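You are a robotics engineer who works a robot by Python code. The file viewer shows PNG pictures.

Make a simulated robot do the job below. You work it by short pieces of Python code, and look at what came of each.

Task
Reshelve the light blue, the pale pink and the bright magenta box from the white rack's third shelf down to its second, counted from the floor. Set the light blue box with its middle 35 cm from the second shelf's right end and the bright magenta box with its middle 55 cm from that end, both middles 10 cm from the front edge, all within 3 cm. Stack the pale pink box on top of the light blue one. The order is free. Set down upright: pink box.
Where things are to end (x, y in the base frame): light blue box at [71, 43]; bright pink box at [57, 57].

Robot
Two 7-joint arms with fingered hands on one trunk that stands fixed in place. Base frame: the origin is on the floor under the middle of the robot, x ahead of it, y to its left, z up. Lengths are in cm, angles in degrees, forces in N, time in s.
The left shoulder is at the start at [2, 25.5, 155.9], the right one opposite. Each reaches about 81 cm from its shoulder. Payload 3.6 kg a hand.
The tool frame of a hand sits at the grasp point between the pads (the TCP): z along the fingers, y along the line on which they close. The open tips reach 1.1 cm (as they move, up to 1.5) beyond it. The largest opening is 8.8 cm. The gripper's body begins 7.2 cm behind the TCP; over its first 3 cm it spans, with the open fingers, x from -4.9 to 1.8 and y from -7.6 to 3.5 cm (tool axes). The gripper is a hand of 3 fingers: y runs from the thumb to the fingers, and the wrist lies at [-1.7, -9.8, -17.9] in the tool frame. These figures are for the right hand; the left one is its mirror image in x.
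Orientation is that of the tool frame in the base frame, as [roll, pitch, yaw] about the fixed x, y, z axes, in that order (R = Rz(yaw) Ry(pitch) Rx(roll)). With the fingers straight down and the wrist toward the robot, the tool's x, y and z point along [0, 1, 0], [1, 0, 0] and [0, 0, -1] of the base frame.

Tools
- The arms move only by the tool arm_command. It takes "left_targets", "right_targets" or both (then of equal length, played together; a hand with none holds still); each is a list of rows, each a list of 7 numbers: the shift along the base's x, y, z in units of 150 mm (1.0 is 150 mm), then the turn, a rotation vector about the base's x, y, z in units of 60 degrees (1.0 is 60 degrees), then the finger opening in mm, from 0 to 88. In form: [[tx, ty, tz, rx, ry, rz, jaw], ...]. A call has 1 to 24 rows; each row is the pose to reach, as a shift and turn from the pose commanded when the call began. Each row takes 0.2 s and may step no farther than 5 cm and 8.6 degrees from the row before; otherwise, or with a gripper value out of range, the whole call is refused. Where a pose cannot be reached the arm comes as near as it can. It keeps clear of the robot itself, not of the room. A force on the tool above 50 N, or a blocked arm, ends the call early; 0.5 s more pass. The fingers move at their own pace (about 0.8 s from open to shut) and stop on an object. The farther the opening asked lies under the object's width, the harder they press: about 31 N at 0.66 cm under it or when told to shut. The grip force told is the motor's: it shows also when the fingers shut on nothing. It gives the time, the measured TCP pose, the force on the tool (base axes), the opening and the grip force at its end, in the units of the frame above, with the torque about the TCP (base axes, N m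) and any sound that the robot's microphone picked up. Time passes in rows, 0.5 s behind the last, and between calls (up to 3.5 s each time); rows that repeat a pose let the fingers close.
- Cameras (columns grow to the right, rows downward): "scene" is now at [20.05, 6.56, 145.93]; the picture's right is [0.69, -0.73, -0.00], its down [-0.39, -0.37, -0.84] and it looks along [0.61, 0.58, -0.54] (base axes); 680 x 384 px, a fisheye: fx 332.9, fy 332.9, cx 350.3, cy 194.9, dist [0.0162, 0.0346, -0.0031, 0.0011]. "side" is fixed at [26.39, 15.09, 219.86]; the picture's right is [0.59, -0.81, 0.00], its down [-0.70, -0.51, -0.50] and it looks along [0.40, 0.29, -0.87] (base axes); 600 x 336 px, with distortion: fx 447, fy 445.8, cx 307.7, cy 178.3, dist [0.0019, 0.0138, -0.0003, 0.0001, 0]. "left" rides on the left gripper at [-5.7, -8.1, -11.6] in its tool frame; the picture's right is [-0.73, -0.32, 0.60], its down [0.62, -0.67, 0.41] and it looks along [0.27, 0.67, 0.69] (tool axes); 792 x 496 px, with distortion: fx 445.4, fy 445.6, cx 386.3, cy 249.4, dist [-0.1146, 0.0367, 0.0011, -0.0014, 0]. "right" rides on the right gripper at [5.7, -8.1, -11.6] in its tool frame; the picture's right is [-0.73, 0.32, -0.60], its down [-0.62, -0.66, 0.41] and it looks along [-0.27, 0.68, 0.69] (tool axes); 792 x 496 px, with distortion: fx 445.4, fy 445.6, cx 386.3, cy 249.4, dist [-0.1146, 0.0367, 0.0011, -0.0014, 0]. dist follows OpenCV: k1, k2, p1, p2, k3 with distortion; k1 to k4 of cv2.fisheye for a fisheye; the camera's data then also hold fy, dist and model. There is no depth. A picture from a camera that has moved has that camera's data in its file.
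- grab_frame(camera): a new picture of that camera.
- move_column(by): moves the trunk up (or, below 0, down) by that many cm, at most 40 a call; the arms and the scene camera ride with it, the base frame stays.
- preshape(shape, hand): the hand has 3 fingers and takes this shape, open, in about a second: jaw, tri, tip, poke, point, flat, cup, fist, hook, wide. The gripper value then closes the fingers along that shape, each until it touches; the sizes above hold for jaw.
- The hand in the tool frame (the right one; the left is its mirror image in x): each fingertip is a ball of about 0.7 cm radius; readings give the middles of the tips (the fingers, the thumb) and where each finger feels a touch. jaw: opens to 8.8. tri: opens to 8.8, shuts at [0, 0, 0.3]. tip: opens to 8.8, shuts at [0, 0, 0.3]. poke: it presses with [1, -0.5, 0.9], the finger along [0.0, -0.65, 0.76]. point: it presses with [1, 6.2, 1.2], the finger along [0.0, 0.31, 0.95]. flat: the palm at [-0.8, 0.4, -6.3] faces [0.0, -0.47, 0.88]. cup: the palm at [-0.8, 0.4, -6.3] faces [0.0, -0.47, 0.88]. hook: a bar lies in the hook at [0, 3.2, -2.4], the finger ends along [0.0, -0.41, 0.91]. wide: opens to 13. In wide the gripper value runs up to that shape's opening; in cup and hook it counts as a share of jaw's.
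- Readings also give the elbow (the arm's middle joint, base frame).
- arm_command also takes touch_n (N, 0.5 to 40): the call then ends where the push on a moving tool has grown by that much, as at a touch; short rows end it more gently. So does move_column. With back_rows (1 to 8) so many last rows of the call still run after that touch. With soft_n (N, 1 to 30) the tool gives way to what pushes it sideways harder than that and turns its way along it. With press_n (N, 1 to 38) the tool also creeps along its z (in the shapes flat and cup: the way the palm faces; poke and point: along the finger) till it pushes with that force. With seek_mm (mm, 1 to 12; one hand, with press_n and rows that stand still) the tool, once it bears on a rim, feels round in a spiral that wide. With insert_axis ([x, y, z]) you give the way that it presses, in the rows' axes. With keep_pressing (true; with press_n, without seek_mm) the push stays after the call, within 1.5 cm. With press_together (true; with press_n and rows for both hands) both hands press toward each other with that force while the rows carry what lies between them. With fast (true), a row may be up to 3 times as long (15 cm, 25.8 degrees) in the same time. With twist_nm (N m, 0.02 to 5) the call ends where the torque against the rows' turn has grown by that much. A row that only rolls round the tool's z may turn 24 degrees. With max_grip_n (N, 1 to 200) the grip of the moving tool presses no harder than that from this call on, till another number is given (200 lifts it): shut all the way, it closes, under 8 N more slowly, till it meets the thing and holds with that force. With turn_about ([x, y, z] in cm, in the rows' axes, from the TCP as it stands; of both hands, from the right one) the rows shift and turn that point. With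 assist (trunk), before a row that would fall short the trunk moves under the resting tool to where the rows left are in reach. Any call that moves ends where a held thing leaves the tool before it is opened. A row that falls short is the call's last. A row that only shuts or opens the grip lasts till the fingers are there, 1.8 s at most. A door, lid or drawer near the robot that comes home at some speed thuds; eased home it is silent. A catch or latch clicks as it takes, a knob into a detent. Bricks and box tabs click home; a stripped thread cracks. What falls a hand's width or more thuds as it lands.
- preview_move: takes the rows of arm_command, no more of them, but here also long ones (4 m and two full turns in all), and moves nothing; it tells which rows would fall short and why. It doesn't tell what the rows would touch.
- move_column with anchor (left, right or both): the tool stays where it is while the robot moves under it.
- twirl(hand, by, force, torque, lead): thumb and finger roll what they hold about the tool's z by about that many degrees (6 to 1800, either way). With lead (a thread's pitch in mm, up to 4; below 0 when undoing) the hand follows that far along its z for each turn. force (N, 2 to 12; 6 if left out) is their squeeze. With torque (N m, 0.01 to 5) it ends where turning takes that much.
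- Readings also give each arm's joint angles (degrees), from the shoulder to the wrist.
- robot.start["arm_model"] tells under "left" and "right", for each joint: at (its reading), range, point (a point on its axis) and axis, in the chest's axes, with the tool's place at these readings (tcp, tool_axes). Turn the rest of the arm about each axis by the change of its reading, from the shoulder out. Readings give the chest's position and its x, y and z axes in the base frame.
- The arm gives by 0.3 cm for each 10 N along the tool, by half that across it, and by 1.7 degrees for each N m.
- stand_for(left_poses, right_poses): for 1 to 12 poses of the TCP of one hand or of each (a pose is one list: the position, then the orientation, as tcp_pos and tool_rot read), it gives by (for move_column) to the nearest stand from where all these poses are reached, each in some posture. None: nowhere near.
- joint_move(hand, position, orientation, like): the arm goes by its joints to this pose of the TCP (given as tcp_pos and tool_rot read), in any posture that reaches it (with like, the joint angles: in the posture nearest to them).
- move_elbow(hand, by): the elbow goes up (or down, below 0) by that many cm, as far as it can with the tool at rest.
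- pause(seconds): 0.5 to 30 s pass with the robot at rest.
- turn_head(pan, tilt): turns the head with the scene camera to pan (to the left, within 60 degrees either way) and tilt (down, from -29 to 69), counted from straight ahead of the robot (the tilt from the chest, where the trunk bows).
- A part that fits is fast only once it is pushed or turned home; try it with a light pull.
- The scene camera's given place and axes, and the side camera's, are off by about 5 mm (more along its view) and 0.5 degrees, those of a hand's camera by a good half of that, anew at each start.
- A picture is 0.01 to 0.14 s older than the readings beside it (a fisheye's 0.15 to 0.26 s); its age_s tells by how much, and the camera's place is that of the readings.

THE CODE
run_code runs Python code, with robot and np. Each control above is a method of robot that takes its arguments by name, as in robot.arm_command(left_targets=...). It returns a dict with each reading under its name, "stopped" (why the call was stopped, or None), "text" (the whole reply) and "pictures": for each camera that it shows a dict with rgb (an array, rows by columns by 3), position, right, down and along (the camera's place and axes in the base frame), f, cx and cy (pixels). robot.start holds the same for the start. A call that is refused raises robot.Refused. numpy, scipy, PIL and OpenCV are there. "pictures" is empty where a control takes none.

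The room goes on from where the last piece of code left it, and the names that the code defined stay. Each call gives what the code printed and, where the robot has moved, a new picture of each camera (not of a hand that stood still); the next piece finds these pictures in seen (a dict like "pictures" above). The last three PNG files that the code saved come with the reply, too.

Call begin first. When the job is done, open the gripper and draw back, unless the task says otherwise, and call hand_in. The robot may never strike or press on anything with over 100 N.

Request:
begin()

```text
The code runs in /workdir/runs/start0.
time: 0.0
left_tcp_pos: [40.62, 42.08, 161.41]
left_tool_rot: [-180.0, 0.2, 90.1]
left_contact_force: [-0.3, -0.3, -0.1]
left_ft_torque: [-0.01, -0.02, -0.02]
left_width: 8.78
left_finger_force: 0.0
left_shape: jaw
left_fingertips: [[-1.06, 5.06, 0.34], [0.96, 5.07, 0.2], [0.08, -5.15, 0.12]]
left_joint angles: [-4.1, 112.8, 31.8, 104.8, 103.9, -74.8, 26.8]
left_elbow: [5.48, 53.54, 169.33]
right_tcp_pos: [34.65, 5.16, 161.86]
right_tool_rot: [-179.9, 0.1, 90.1]
right_contact_force: [0.7, 0.3, 0.8]
right_ft_torque: [0.01, -0.01, -0.02]
right_width: 8.78
right_finger_force: 0.1
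right_shape: jaw
right_fingertips: [[0.95, 5.13, 0.29], [-1.04, 5.15, 0.27], [-0.02, -5.18, 0.16]]
right_joint angles: [138.4, 5.8, -91.6, 98.4, -78.9, 87.9, -87.8]
right_elbow: [22.78, -25.7, 179.17]
trunk travel left (down, up): [-70.0, 5.7]
chest position: [0.39, 0.21, 155.77]
chest axes: [[1.0, 0.0004, -0.0027], [-0.0004, 1.0, -0.0014], [0.0027, 0.0014, 1.0]]
head pan, tilt: [43.5, 32.5]
at 0 s; pictures: scene, right, left, side
```

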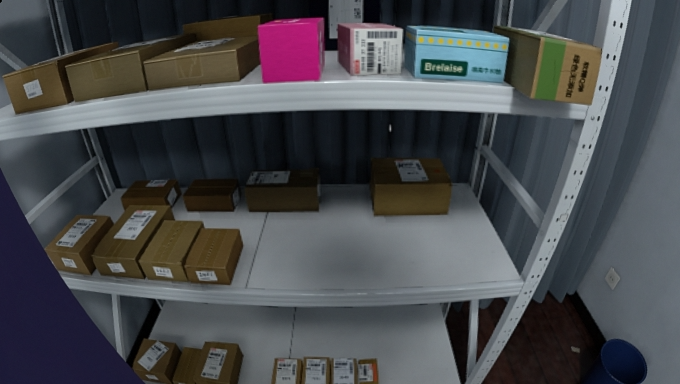

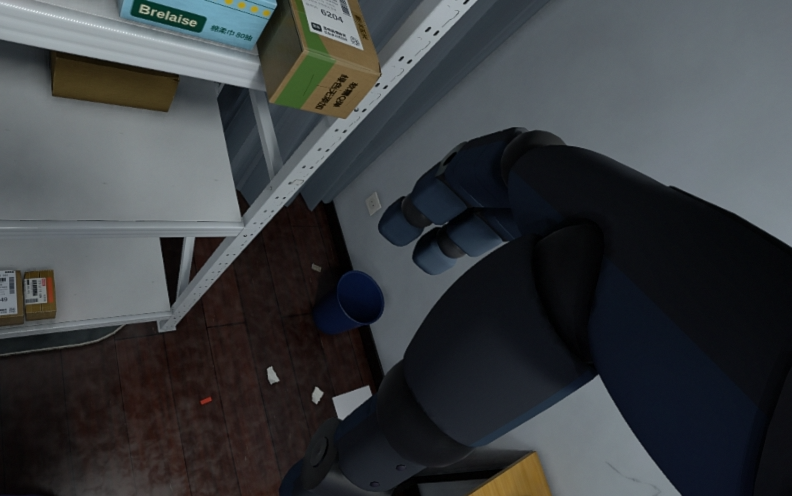

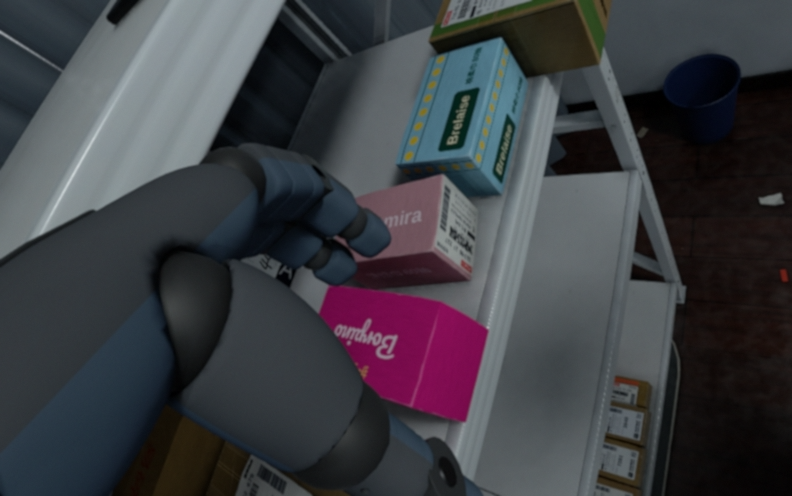

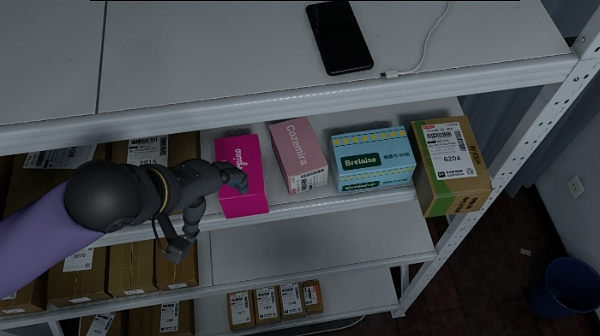

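```python
import numpy as np, cv2, json
from PIL import Image
S=robot.start
print(S.keys())
for k,p in S['pictures'].items():
    print(k,{a:(b if a!='rgb' else b.shape) for a,b in p.items()})
print(json.dumps(S['arm_model'],default=lambda o: np.array(o).tolist()))
def up(p,name,s=2,box=None):
    im=p['rgb'] if isinstance(p,dict) else p
    if box is not None:
        im=im[box[1]:box[3],box[0]:box[2]]
    im=cv2.resize(im,None,fx=s,fy=s,interpolation=cv2.INTER_CUBIC)
    Image.fromarray(im).save(name)
up(S['pictures']['scene'],'a.png',2.5)
up(S['pictures']['side'],'b.png',2.5)
up(S['pictures']['left'],'c.png',2)
```

```text
dict_keys(['stopped', 'text', 'time', 'left_tcp_pos', 'left_tool_rot', 'left_contact_force', 'left_ft_torque', 'left_width', 'left_finger_force', 'left_shape', 'left_fingertips', 'left_joint angles', 'left_elbow', 'right_tcp_pos', 'right_tool_rot', 'right_contact_force', 'right_ft_torque', 'right_width', 'right_finger_force', 'right_shape', 'right_fingertips', 'right_joint angles', 'right_elbow', 'trunk travel left (down, up)', 'chest position', 'chest axes', 'head pan, tilt', 'pictures', 'arm_model'])
scene {'position': array([ 20.05,   6.56, 145.93]), 'right': array([ 6.884e-01, -7.254e-01, -3.000e-04]), 'down': array([-0.3913, -0.371 , -0.8422]), 'along': array([ 0.6108,  0.5798, -0.5392]), 'f': 332.9, 'cx': 350.3, 'cy': 194.9, 'fy': 332.9, 'dist': array([ 0.0162,  0.0346, -0.0031,  0.0011]), 'model': 'fisheye', 'age_s': 0.216, 'rgb': (384, 680, 3)}
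right {'position': array([ 26.66,  10.75, 173.52]), 'right': array([ 0.3215, -0.733 ,  0.5995]), 'down': array([-0.6646, -0.6256, -0.4085]), 'along': array([ 0.6745, -0.267 , -0.6883]), 'f': 445.4, 'cx': 386.3, 'cy': 249.4, 'fy': 445.6, 'dist': array([-0.1146,  0.0367,  0.0011, -0.0014,  0.    ]), 'model': 'radial', 'age_s': 0.036, 'rgb': (496, 792, 3)}
left {'position': array([ 32.46,  36.45, 172.96]), 'right': array([-0.3184, -0.7356, -0.5979]), 'down': array([-0.6669,  0.622 , -0.4102]), 'along': array([ 0.6737,  0.2682, -0.6887]), 'f': 445.4, 'cx': 386.3, 'cy': 249.4, 'fy': 445.6, 'dist': array([-0.1146,  0.0367,  0.0011, -0.0014,  0.    ]), 'model': 'radial', 'age_s': 0.024, 'rgb': (496, 792, 3)}
side {'position': array([ 26.39,  15.09, 219.86]), 'right': array([ 0.5874, -0.8093,  0.    ]), 'down': array([-0.7028, -0.5101, -0.4958]), 'along': array([ 0.4012,  0.2912, -0.8685]), 'f': 447.0, 'cx': 307.7, 'cy': 178.3, 'fy': 445.8, 'dist': array([ 0.0019,  0.0138, -0.0003,  0.0001,  0.    ]), 'model': 'radial', 'age_s': 0.033, 'rgb': (336, 600, 3)}
{"left": {"at": [-4.08, 112.84, 31.8, 104.85, 103.89, -74.79, 26.8], "range": [[-66.0, 170.0], [-23.0, 147.0], [-147.0, 147.0], [2.0, 144.0], [-164.0, 164.0], [-115.0, 115.0], [-172.0, 172.0]], "point": [[1.71, 18.44, 0.11], [1.71, 25.25, 0.12], [1.96, 33.87, 3.75], [5.12, 53.39, 13.48], [13.64, 51.83, 17.76], [30.19, 43.32, 23.86], [33.52, 43.33, 19.48]], "axis": [[0.0, -1.0, -0.0014], [0.9976, 0.0001, -0.0693], [-0.0269, -0.9211, -0.3884], [0.4714, 0.331, -0.8174], [-0.8452, 0.4342, -0.3116], [-0.3577, -0.8928, -0.274], [-0.605, -0.002, 0.7963]], "slides": [false, false, false, false, false, false, false], "tcp": [40.05, 41.69, 6.01], "tool_axes": [[-0.0015, 1.0, 0.0014], [1.0, 0.0014, 0.0039], [0.0039, 0.0014, -1.0]]}, "right":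 {"at": [138.4, 5.85, -91.57, 98.37, -78.94, 87.93, -87.82], "range": [[-66.0, 170.0], [-23.0, 147.0], [-147.0, 147.0], [2.0, 144.0], [-164.0, 164.0], [-115.0, 115.0], [-172.0, 172.0]], "point": [[1.71, -18.87, 0.06], [1.71, -25.68, 0.05], [7.88, -26.64, 7.02], [22.53, -25.99, 23.47], [24.38, -16.66, 25.18], [24.21, 2.9, 24.21], [27.54, 2.91, 19.83]], "axis": [[0.0, -1.0, -0.0014], [0.7491, 0.0009, -0.6625], [0.6591, -0.1029, 0.745], [-0.7469, 0.0263, 0.6644], [-0.0088, 0.9987, -0.0495], [-0.7958, -0.037, -0.6044], [0.6048, 0.0021, -0.7964]], "slides": [false, false, false, false, false, false, false], "tcp": [34.06, 4.62, 6.36], "tool_axes": [[-0.0004, 1.0, 0.0023], [1.0, 0.0004, 0.0037], [0.0037, 0.0023, -1.0]]}}
at 0 s; pictures: a.png, b.png, c.png
```

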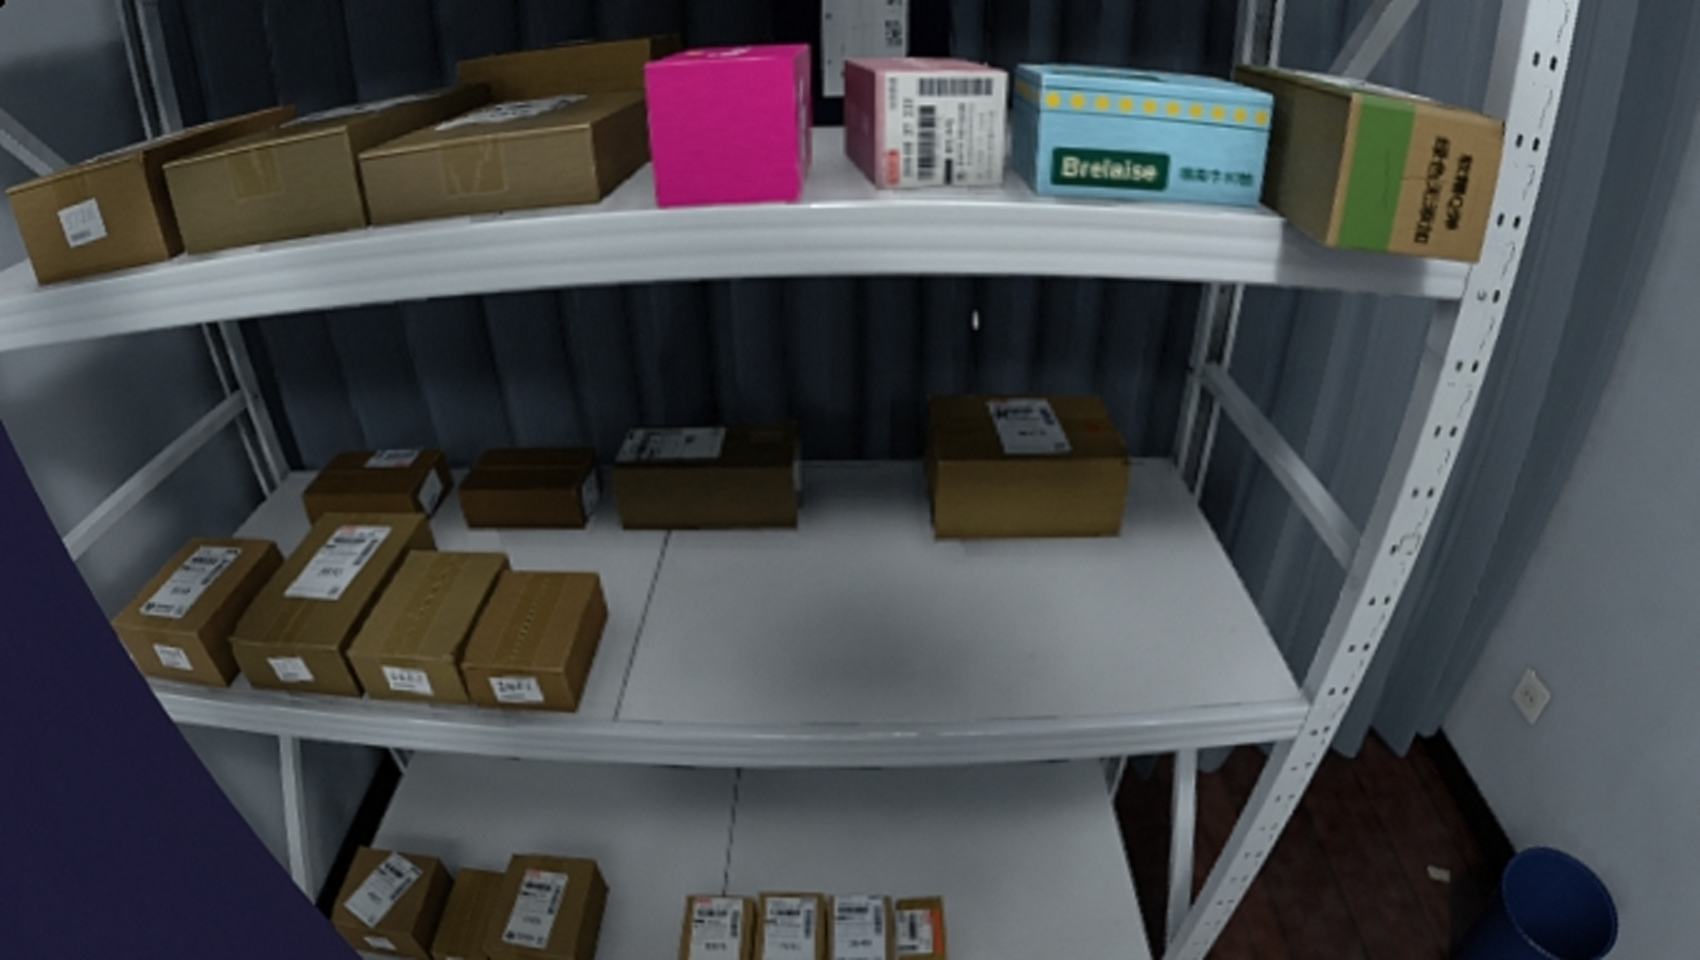

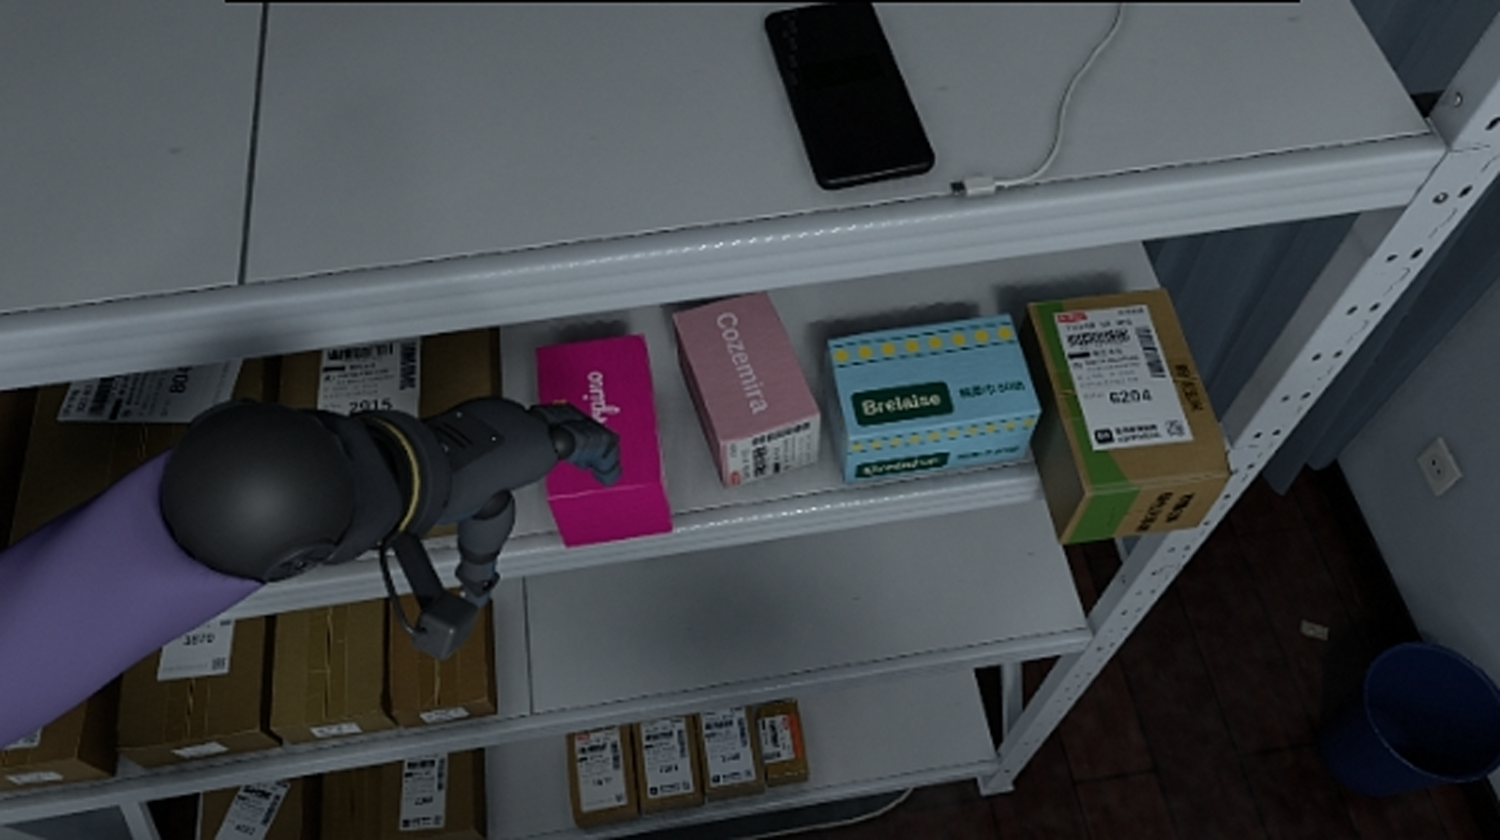

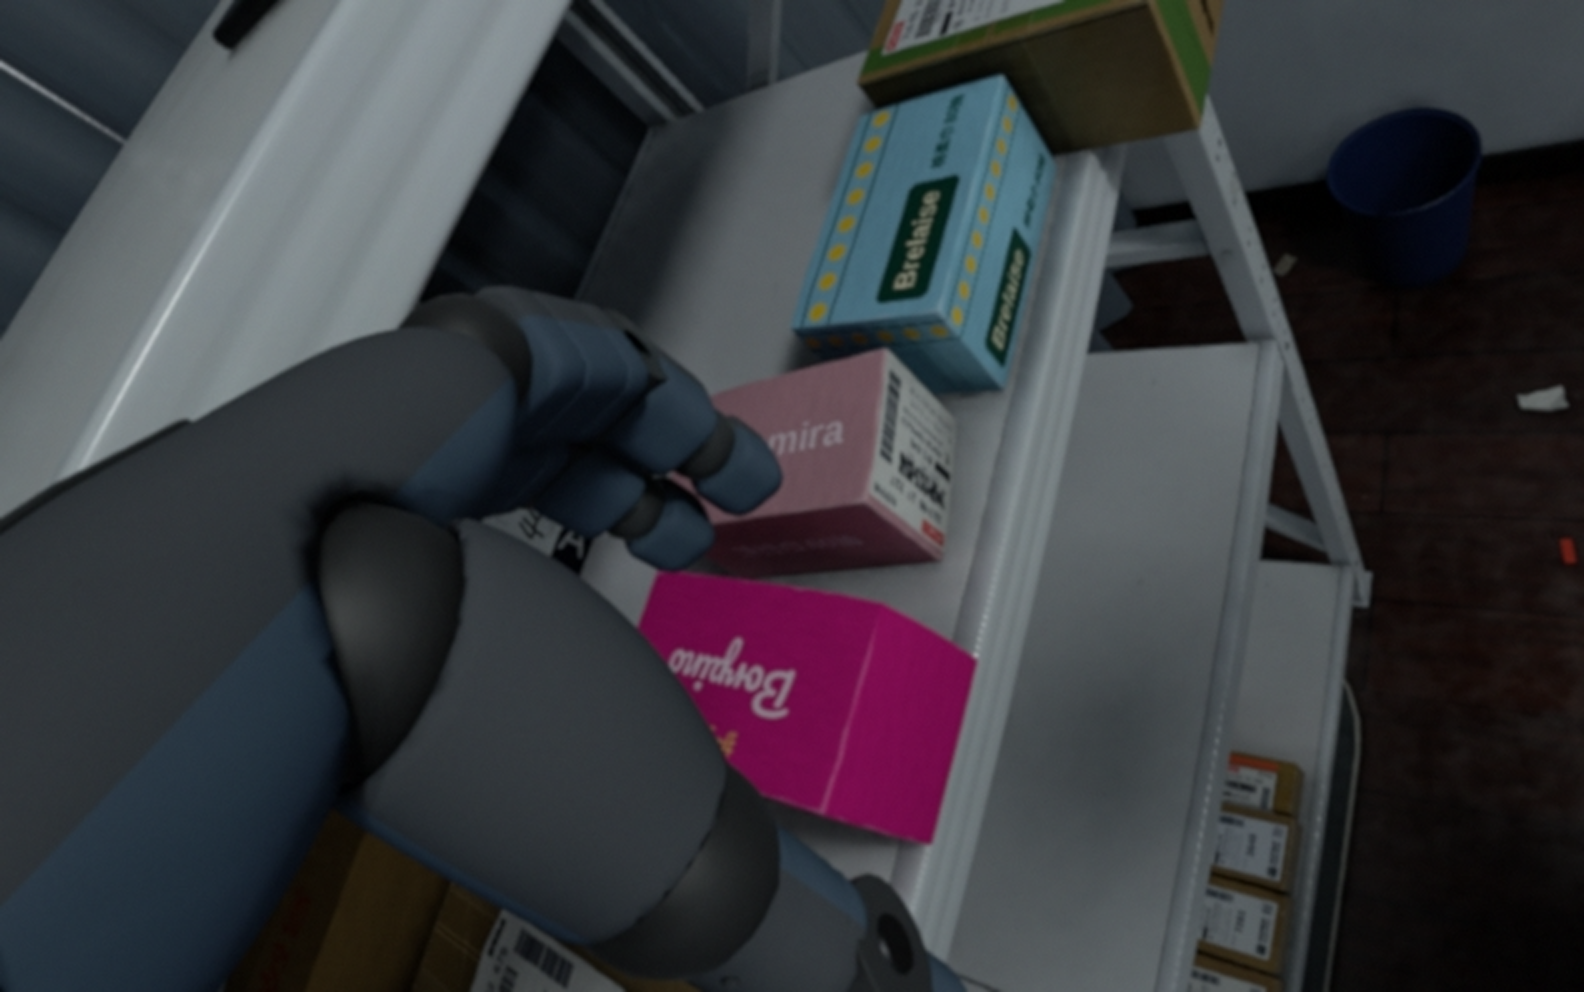

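```python
from scipy.spatial.transform import Rotation as Rot
from scipy.optimize import least_squares
def K(p): return np.array([[p['f'],0,p['cx']],[0,p.get('fy',p['f']),p['cy']],[0,0,1.]])
def Rc(p): return np.array([p['right'],p['down'],p['along']])
def ray(p,uv):
    pt=np.array([[uv]],float)
    if p.get('model')=='fisheye':
        n=cv2.fisheye.undistortPoints(pt,K(p),np.array(p['dist'],float))[0,0]
    else:
        n=cv2.undistortPointsIter(pt,K(p),np.array(p['dist'],float),None,None,(3,100,1e-9))[0,0]
    d=Rc(p).T@np.array([n[0],n[1],1]); return np.array(p['position'],float),d/np.linalg.norm(d)
def proj(p,X):
    X=np.atleast_2d(np.array(X,float)); c=(X-p['position'])@Rc(p).T
    if p.get('model')=='fisheye':
        r=np.hypot(c[:,0],c[:,1]); th=np.arctan2(r,c[:,2]); k=p['dist']
        td=th*(1+k[0]*th**2+k[1]*th**4+k[2]*th**6+k[3]*th**8)
        return np.c_[p['f']*td*c[:,0]/r+p['cx'],p['fy']*td*c[:,1]/r+p['cy']]
    return cv2.projectPoints(c,np.zeros(3),np.zeros(3),K(p),np.array(p['dist'],float))[0][:,0]
def tri(obs):
    A=np.zeros((3,3));b=np.zeros(3);R=[]
    for p,uv in obs:
        o,d=ray(p,uv);M=np.eye(3)-np.outer(d,d);A+=M;b+=M@o;R.append((o,M))
    X=np.linalg.solve(A,b)
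    return X,[round(float(np.linalg.norm(M@(X-o))),2) for o,M in R]
def onz(p,uv,z):
    o,d=ray(p,uv);return o+d*(z-o[2])/d[2]
np.set_printoptions(precision=2,suppress=True,linewidth=150)
P0=S['pictures']; sc,sd,lf,rt=P0['scene'],P0['side'],P0['left'],P0['right']
def u(x,y,s): return ((x+.5)/s-.5,(y+.5)/s-.5)
def T(name,a=None,b=None,c=None,d=None):
    o=[]
    if a:o.append((sc,u(*a,2.5)))
    if b:o.append((sd,u(*b,2.5)))
    if c:o.append((lf,u(*c,2)))
    if d:o.append((rt,d))
    X,e=tri(o);print(name,X,e,' s,d=',np.array([(-X[0]+X[1])/2**.5,(X[0]+X[1])/2**.5]));return X
T('mag FTL',(646,63),(548,497),(825,811))
T('mag FTR',(797,55),(662,483),(882,605))
T('mag FBL',(658,206),(566,546),(932,842))
T('mag FBR',(799,201),(672,531),(976,659))
T('mag BTR',(810,44),(642,335),(660,573))
T('pink FTL',(877,70),(722,443),(866,503))
T('pink FTR',(1007,70),(820,414),(886,349))
T('pink FBL',(875,187),(724,487),(943,560))
T('pink FBR',(1003,185),(818,459),(955,420))
T('pink BTL',(845,59),(672,314))
T('blue FTL',(1040,84),(845,427),(940,319))
T('blue FTR',(1272,96),(1040,400),(1003,75))
T('blue FBL',(1036,196),(846,482),(1003,388))
T('blue FBR',(1259,206),(1030,460),(1054,158))
T('blue BTL',(1016,66),(826,339),(795,329))
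T('blue BTR',None,(1011,313),(865,114))
T('green FBL',(1328,247),(1062,543),(1200,128))
T('green FTL',(1355,92),(1085,487),(1147,3))
T('shelf2 FR',(1303,700),(1086,627),(1262,342),(241,222))
T('shelf2 seam',(615,720),(529,714))
```

```text
mag FTL [ 47.57  51.84 143.19] [0.19, 0.55, 0.7]  s,d= [ 3.02 70.29]
mag FTR [ 53.88  45.64 143.04] [0.45, 0.4, 0.8]  s,d= [-5.82 70.37]
mag FBL [ 47.55  51.86 134.17] [0.19, 0.54, 0.71]  s,d= [ 3.05 70.29]
mag FBR [ 53.97  45.63 134.01] [0.22, 0.48, 0.67]  s,d= [-5.9  70.43]
mag BTR [ 63.95  55.67 143.08] [0.51, 0.32, 0.76]  s,d= [-5.86 84.59]
pink FTL [ 59.87  44.51 141.78] [0.31, 0.53, 0.77]  s,d= [-10.86  73.81]
pink FTR [ 66.87  39.54 141.85] [0.37, 0.41, 0.7]  s,d= [-19.33  75.24]
pink FBL [ 59.81  44.52 134.1 ] [0.19, 0.55, 0.7]  s,d= [-10.81  73.77]
pink FBR [ 67.06  39.55 133.93] [0.34, 0.45, 0.72]  s,d= [-19.45  75.38]
pink BTL [ 68.12  55.7  142.  ] [0.08, 0.08]  s,d= [-8.78 87.55]
blue FTL [ 67.03  36.93 141.19] [0.3, 0.89, 1.05]  s,d= [-21.28  73.51]
blue FTR [ 78.25  25.24 141.83] [0.33, 0.88, 1.01]  s,d= [-37.48  73.17]
blue FBL [ 66.62  36.36 133.82] [0.23, 0.47, 0.65]  s,d= [-21.4   72.82]
blue FBR [ 77.91  24.66 134.19] [0.2, 0.31, 0.42]  s,d= [-37.65  72.53]
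blue BTL [ 73.37  43.24 141.7 ] [0.35, 0.52, 0.74]  s,d= [-21.3   82.46]
blue BTR [ 85.92  32.01 140.7 ] [0.51, 0.51]  s,d= [-38.12  83.39]
green FBL [ 72.41  18.23 133.81] [0.29, 0.57, 0.74]  s,d= [-38.31  64.1 ]
green FTL [ 72.41  18.47 143.33] [0.5, 0.75, 0.91]  s,d= [-38.14  64.26]
shelf2 FR [90.37 11.84 84.24] [0.57, 0.85, 0.72, 0.5]  s,d= [-55.53  72.27]
shelf2 seam [40.9  62.22 84.32] [0.02, 0.02]  s,d= [15.07 72.92]
at 0 s; pictures: none, as the robot has not moved
```

```python
es=np.array([-1,1,0])/2**.5; ed=np.array([1,1,0])/2**.5; ez=np.array([0,0,1.])
def W(s,d,z): return s*es+d*ed+z*ez
def SD(X): X=np.array(X,float); return np.stack([X@es,X@ed,X@ez],-1)
def rpy(R): return Rot.from_matrix(R).as_euler('xyz',degrees=True)
def Rm(r): return Rot.from_euler('xyz',r,degrees=True).as_matrix()
def rv(ax,a): return Rot.from_rotvec(np.array(ax,float)/np.linalg.norm(ax)*np.radians(a)).as_matrix()
Rd=np.c_[es,ed,-ez]   # fingers down, y into the rack
def pose(X,R): return [float(v) for v in list(X)+list(rpy(R))]
for th in (0,10,20):
  for ph in (0,15,30,40):
    R=rv(es,-th)@rv(ed,-ph)@Rd
    X=W(-29,77.8,139)
    w=X+R@np.array([1.7,-9.8,-17.9])
    try:
        r=robot.stand_for(left_poses=[pose(X,R)])
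        t=r['text']
    except Exception as e: t=str(e)
    print(th,ph,SD(w),round(np.linalg.norm(w-[2,25.5,155.9]),1),t)
```

```text
0 0 [-27.3  68.  156.9] 65.5 by: None
0 15 [-22.73  68.   155.85] 62.5 by: None
0 30 [-18.58  68.   153.65] 60.0 by: None
0 40 [-16.19  68.   151.62] 58.8 by: None
10 0 [-27.3   65.04 154.93] 63.3 by: None
10 15 [-22.73  65.22 153.89] 60.4 by: None
10 30 [-18.58  65.6  151.73] 58.2 by: None
10 40 [-16.19  65.96 149.73] 57.3 by: 0.0
20 0 [-27.3   62.47 152.47] 61.6 by: None
20 15 [-22.73  62.83 151.48] 58.7 by: None
20 30 [-18.58  63.58 149.42] 56.8 by: 0.0
20 40 [-16.19  64.27 147.51] 56.2 by: -10.0
at 0 s; pictures: scene, side
```

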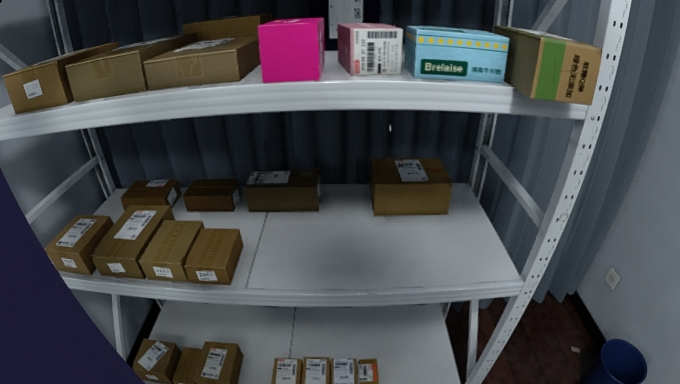

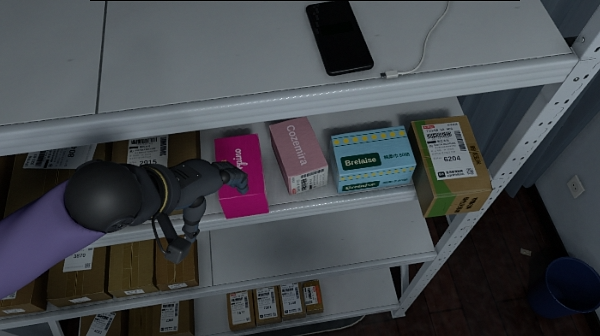

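```python
AM=S['arm_model']
def fk(q,hand='left',chest=None,axes=None,full=False):
    m=AM[hand]; chest=np.array(chest if chest is not None else CH[0]); A=np.array(axes if axes is not None else CH[1]).T
    Rr=np.eye(3);t=np.zeros(3);pts=[];axs=[]
    for i in range(7):
        p=np.array(m['point'][i]);a=np.array(m['axis'][i])
        pts.append(Rr@p+t);axs.append(Rr@a)
        Ri=rv(a,q[i]-m['at'][i])
        t=Rr@(p-Ri@p)+t;Rr=Rr@Ri
    X=Rr@np.array(m['tcp'])+t; R=Rr@np.array(m['tool_axes']).T
    X=A@X+chest;R=A@R;pts=np.array(pts)@A.T+chest
    if full: return X,R,pts,np.array(axs)@A.T
    return X,R
CH=[np.array(S['chest position']),np.array(S['chest axes'])]
print(fk(S['left_joint angles'],full=True)); print(fk(S['right_joint angles'],'right')[0])
q=np.array(S['left_joint angles'])
for e in (2,10,20,30,40,60,90,120,144):
    q[3]=e;X,R,p,_=fk(q,full=True);print(e,np.linalg.norm(p[5]-p[1]))
for ph in (30,40):
  for z in (139,89):
    R=rv(es,-10)@rv(ed,-ph)@Rd
    for X in (W(-29,77.8,z),W(-19.8,80.6,z),W(-10,80.6,z)):
        print(ph,SD(X),robot.stand_for(left_poses=[pose(X,R)])['text'])
```

```text
(array([ 40.45,  41.95, 161.6 ]), array([[-0.,  1.,  0.],
       [ 1.,  0., -0.],
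       [-0.,  0., -1.]]), array([[  2.09,  18.65, 155.85],
       [  2.09,  25.46, 155.85],
       [  2.35,  34.09, 159.46],
       [  5.53,  53.63, 169.14],
       [ 14.06,  52.09, 173.4 ],
       [ 30.64,  43.62, 179.48],
       [ 33.96,  43.62, 175.09]]), array([[ 0.  , -1.  ,  0.  ],
       [ 1.  ,  0.  , -0.07],
       [-0.03, -0.92, -0.39],
       [ 0.47,  0.33, -0.82],
       [-0.85,  0.43, -0.31],
       [-0.36, -0.89, -0.27],
       [-0.6 , -0.  ,  0.8 ]]))
[ 34.44   4.87 161.98]
2 60.088888976755044
10 60.27606549075221
20 60.09776097337776
30 59.46280812320667
40 58.376062104035064
60 54.88384145092562
90 46.573471374892385
120 35.104187252743955
144 24.187681939851245
30 [-29.   77.8 139. ] by: None
30 [-19.8  80.6 139. ] by: 0.0
30 [-10.   80.6 139. ] by: 0.0
30 [-29.   77.8  89. ] by: -60.0
30 [-19.8  80.6  89. ] by: -50.0
30 [-10.   80.6  89. ] by: -50.0
40 [-29.   77.8 139. ] by: 0.0
40 [-19.8  80.6 139. ] by: 0.0
40 [-10.   80.6 139. ] by: 0.0
40 [-29.   77.8  89. ] by: -60.0
40 [-19.8  80.6  89. ] by: -50.0
40 [-10.   80.6  89. ] by: -50.0
at 0 s; pictures: scene, side
```

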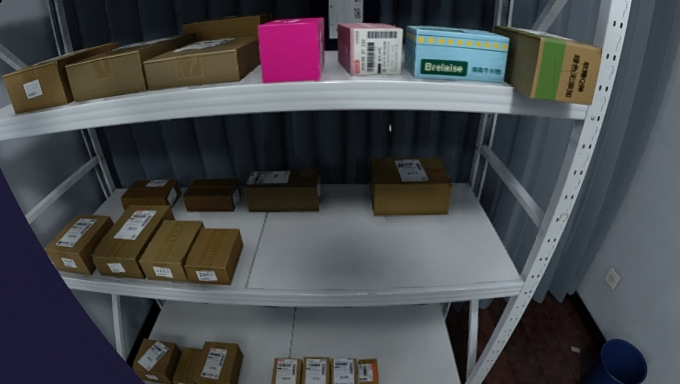

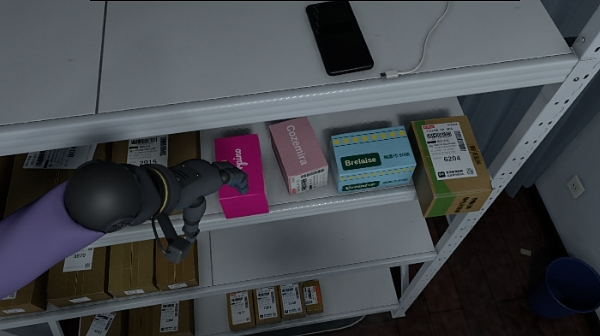

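```python
ims=[]
for pan,tilt in ((-45,50),(0,55),(58,50),(43.5,5)):
    robot.turn_head(pan=pan,tilt=tilt); robot.pause(seconds=0.5)
    g=robot.grab_frame(camera='scene')
    ims.append(g['pictures']['scene'])
look0=ims
up(np.vstack([np.hstack([ims[0]['rgb'],ims[1]['rgb']]),np.hstack([ims[2]['rgb'],ims[3]['rgb']])]),'a.png',1.3)
r=robot.turn_head(pan=40,tilt=20);print(r['text'])
```

```text
time: 9.9
left_tcp_pos: [40.62, 42.05, 161.4]
left_tool_rot: [-179.9, 0.2, 90.1]
left_contact_force: [-0.2, -0.5, 0.6]
left_ft_torque: [-0.02, -0.01, -0.06]
left_width: 8.78
left_finger_force: 0.1
left_shape: jaw
left_fingertips: [[-1.06, 5.06, 0.34], [0.96, 5.07, 0.2], [0.08, -5.15, 0.12]]
left_joint angles: [-4.1, 112.8, 31.8, 104.9, 103.9, -74.8, 26.8]
left_elbow: [5.48, 53.54, 169.33]
right_tcp_pos: [34.64, 5.16, 161.83]
right_tool_rot: [-179.9, 0.2, 90.1]
right_contact_force: [0.5, -0.7, 0.1]
right_ft_torque: [0.01, 0.01, -0.02]
right_width: 8.78
right_finger_force: 0.1
right_shape: jaw
right_fingertips: [[0.95, 5.13, 0.29], [-1.04, 5.15, 0.27], [-0.02, -5.18, 0.16]]
right_joint angles: [138.4, 5.8, -91.6, 98.3, -78.9, 88.0, -87.9]
right_elbow: [22.78, -25.7, 179.17]
trunk travel left (down, up): [-70.0, 5.7]
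chest position: [0.38, 0.21, 155.77]
chest axes: [[1.0, 0.0, -0.0027], [0.0, 1.0, -0.0014], [0.0027, 0.0014, 1.0]]
head pan, tilt: [39.9, 20.0]
at 10 s; pictures: scene, side, a.png
```

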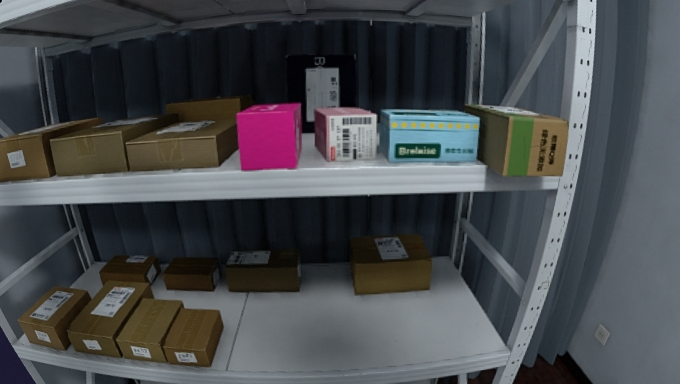

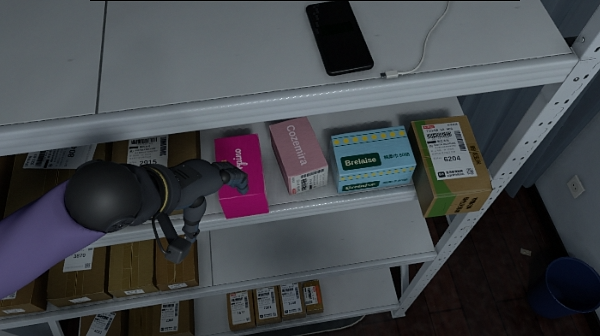

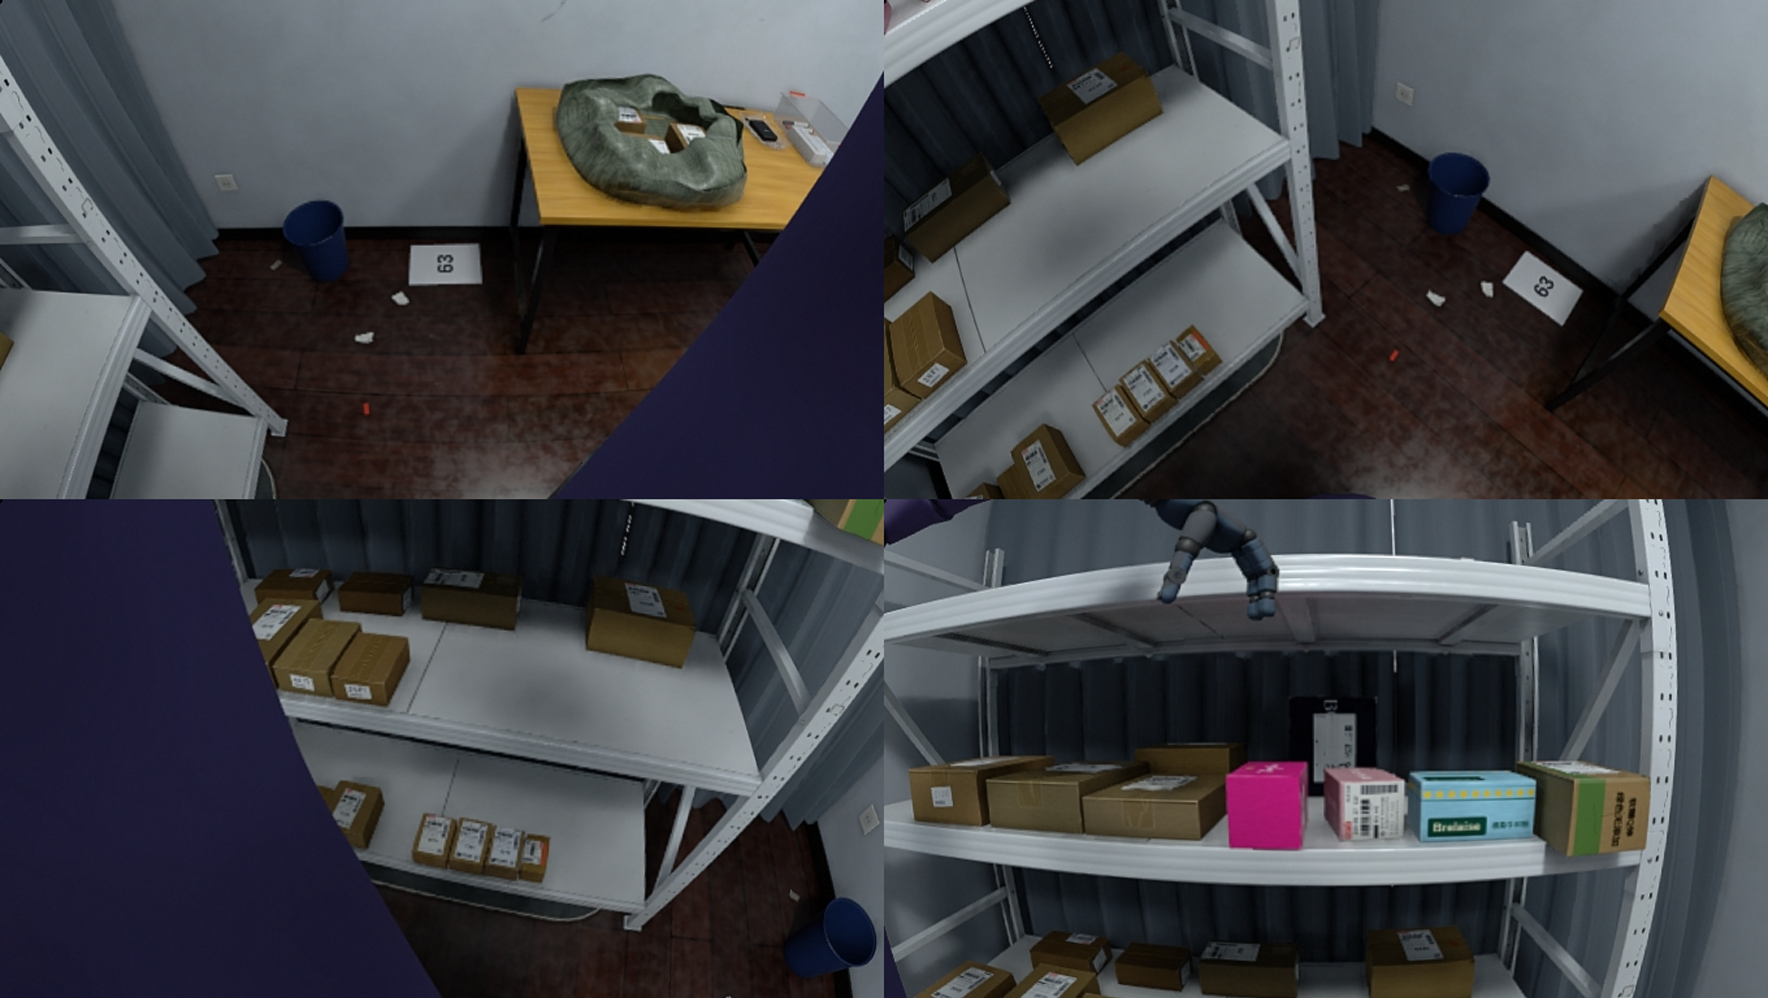

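```python
def ond(p,uv,d):
    o,v=ray(p,uv);return o+v*(d-o@ed)/(v@ed)
p=look0[3]
for n,uv in dict(s4top=(1400,558),s4bot=(1400,592),s3top=(1400,845),s3bot=(1400,884),s4topR=(1645,588),s4botR=(1645,616)).items():
    print(n,SD(ond(p,u(uv[0]-884,uv[1]-499,1.3),70.5)))
for n,uv in dict(s4top=(1428,135),s4bot=(1405,207),seam=(243,283)).items():
    print(n,SD(ond(sd,u(*uv,2.5),70.5)),SD(ond(sd,u(*uv,2.5),72.5)))
for n,a,b in [('brown R FBR',(598,203),None)]:
    print(n,SD(onz(sc,u(*a,2.5),134)))
print(SD(onz(sc,u(648,162,2.5),134)))
print(SD(onz(sc,u(575,712,2.5),84.2)),SD(onz(sc,u(936,537,2.5),84.2)),SD(onz(sc,u(1120,535,2.5),84.2)),SD(onz(sc,u(1175,458,2.5),84.2)))
up(look0[3],'a.png',4,(150,0,640,310))
up(seen['scene'],'b.png',5,(200,80,520,220))
up(sd,'c.png',5,(180,90,500,250))
```

```text
s4top [-18.31  70.5  169.97]
s4bot [-18.21  70.5  165.5 ]
s3top [-18.38  70.5  134.33]
s3bot [-18.56  70.5  129.06]
s4topR [-55.29  70.5  169.83]
s4botR [-54.89  70.5  165.56]
s4top [-52.97  70.5  172.6 ] [-55.15  72.5  170.3 ]
s4bot [-54.95  70.5  166.16] [-57.23  72.5  163.55]
seam [ 13.96  70.5  172.31] [ 15.03  72.5  170.  ]
brown R FBR [  7.87  73.67 134.  ]
[  7.84  88.74 134.  ]
[19.62 73.89 84.2 ] [-19.26 103.53  84.2 ] [-43.33 103.05  84.2 ] [-57.73 122.46  84.2 ]
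at 10 s; pictures: a.png, b.png, c.png
```

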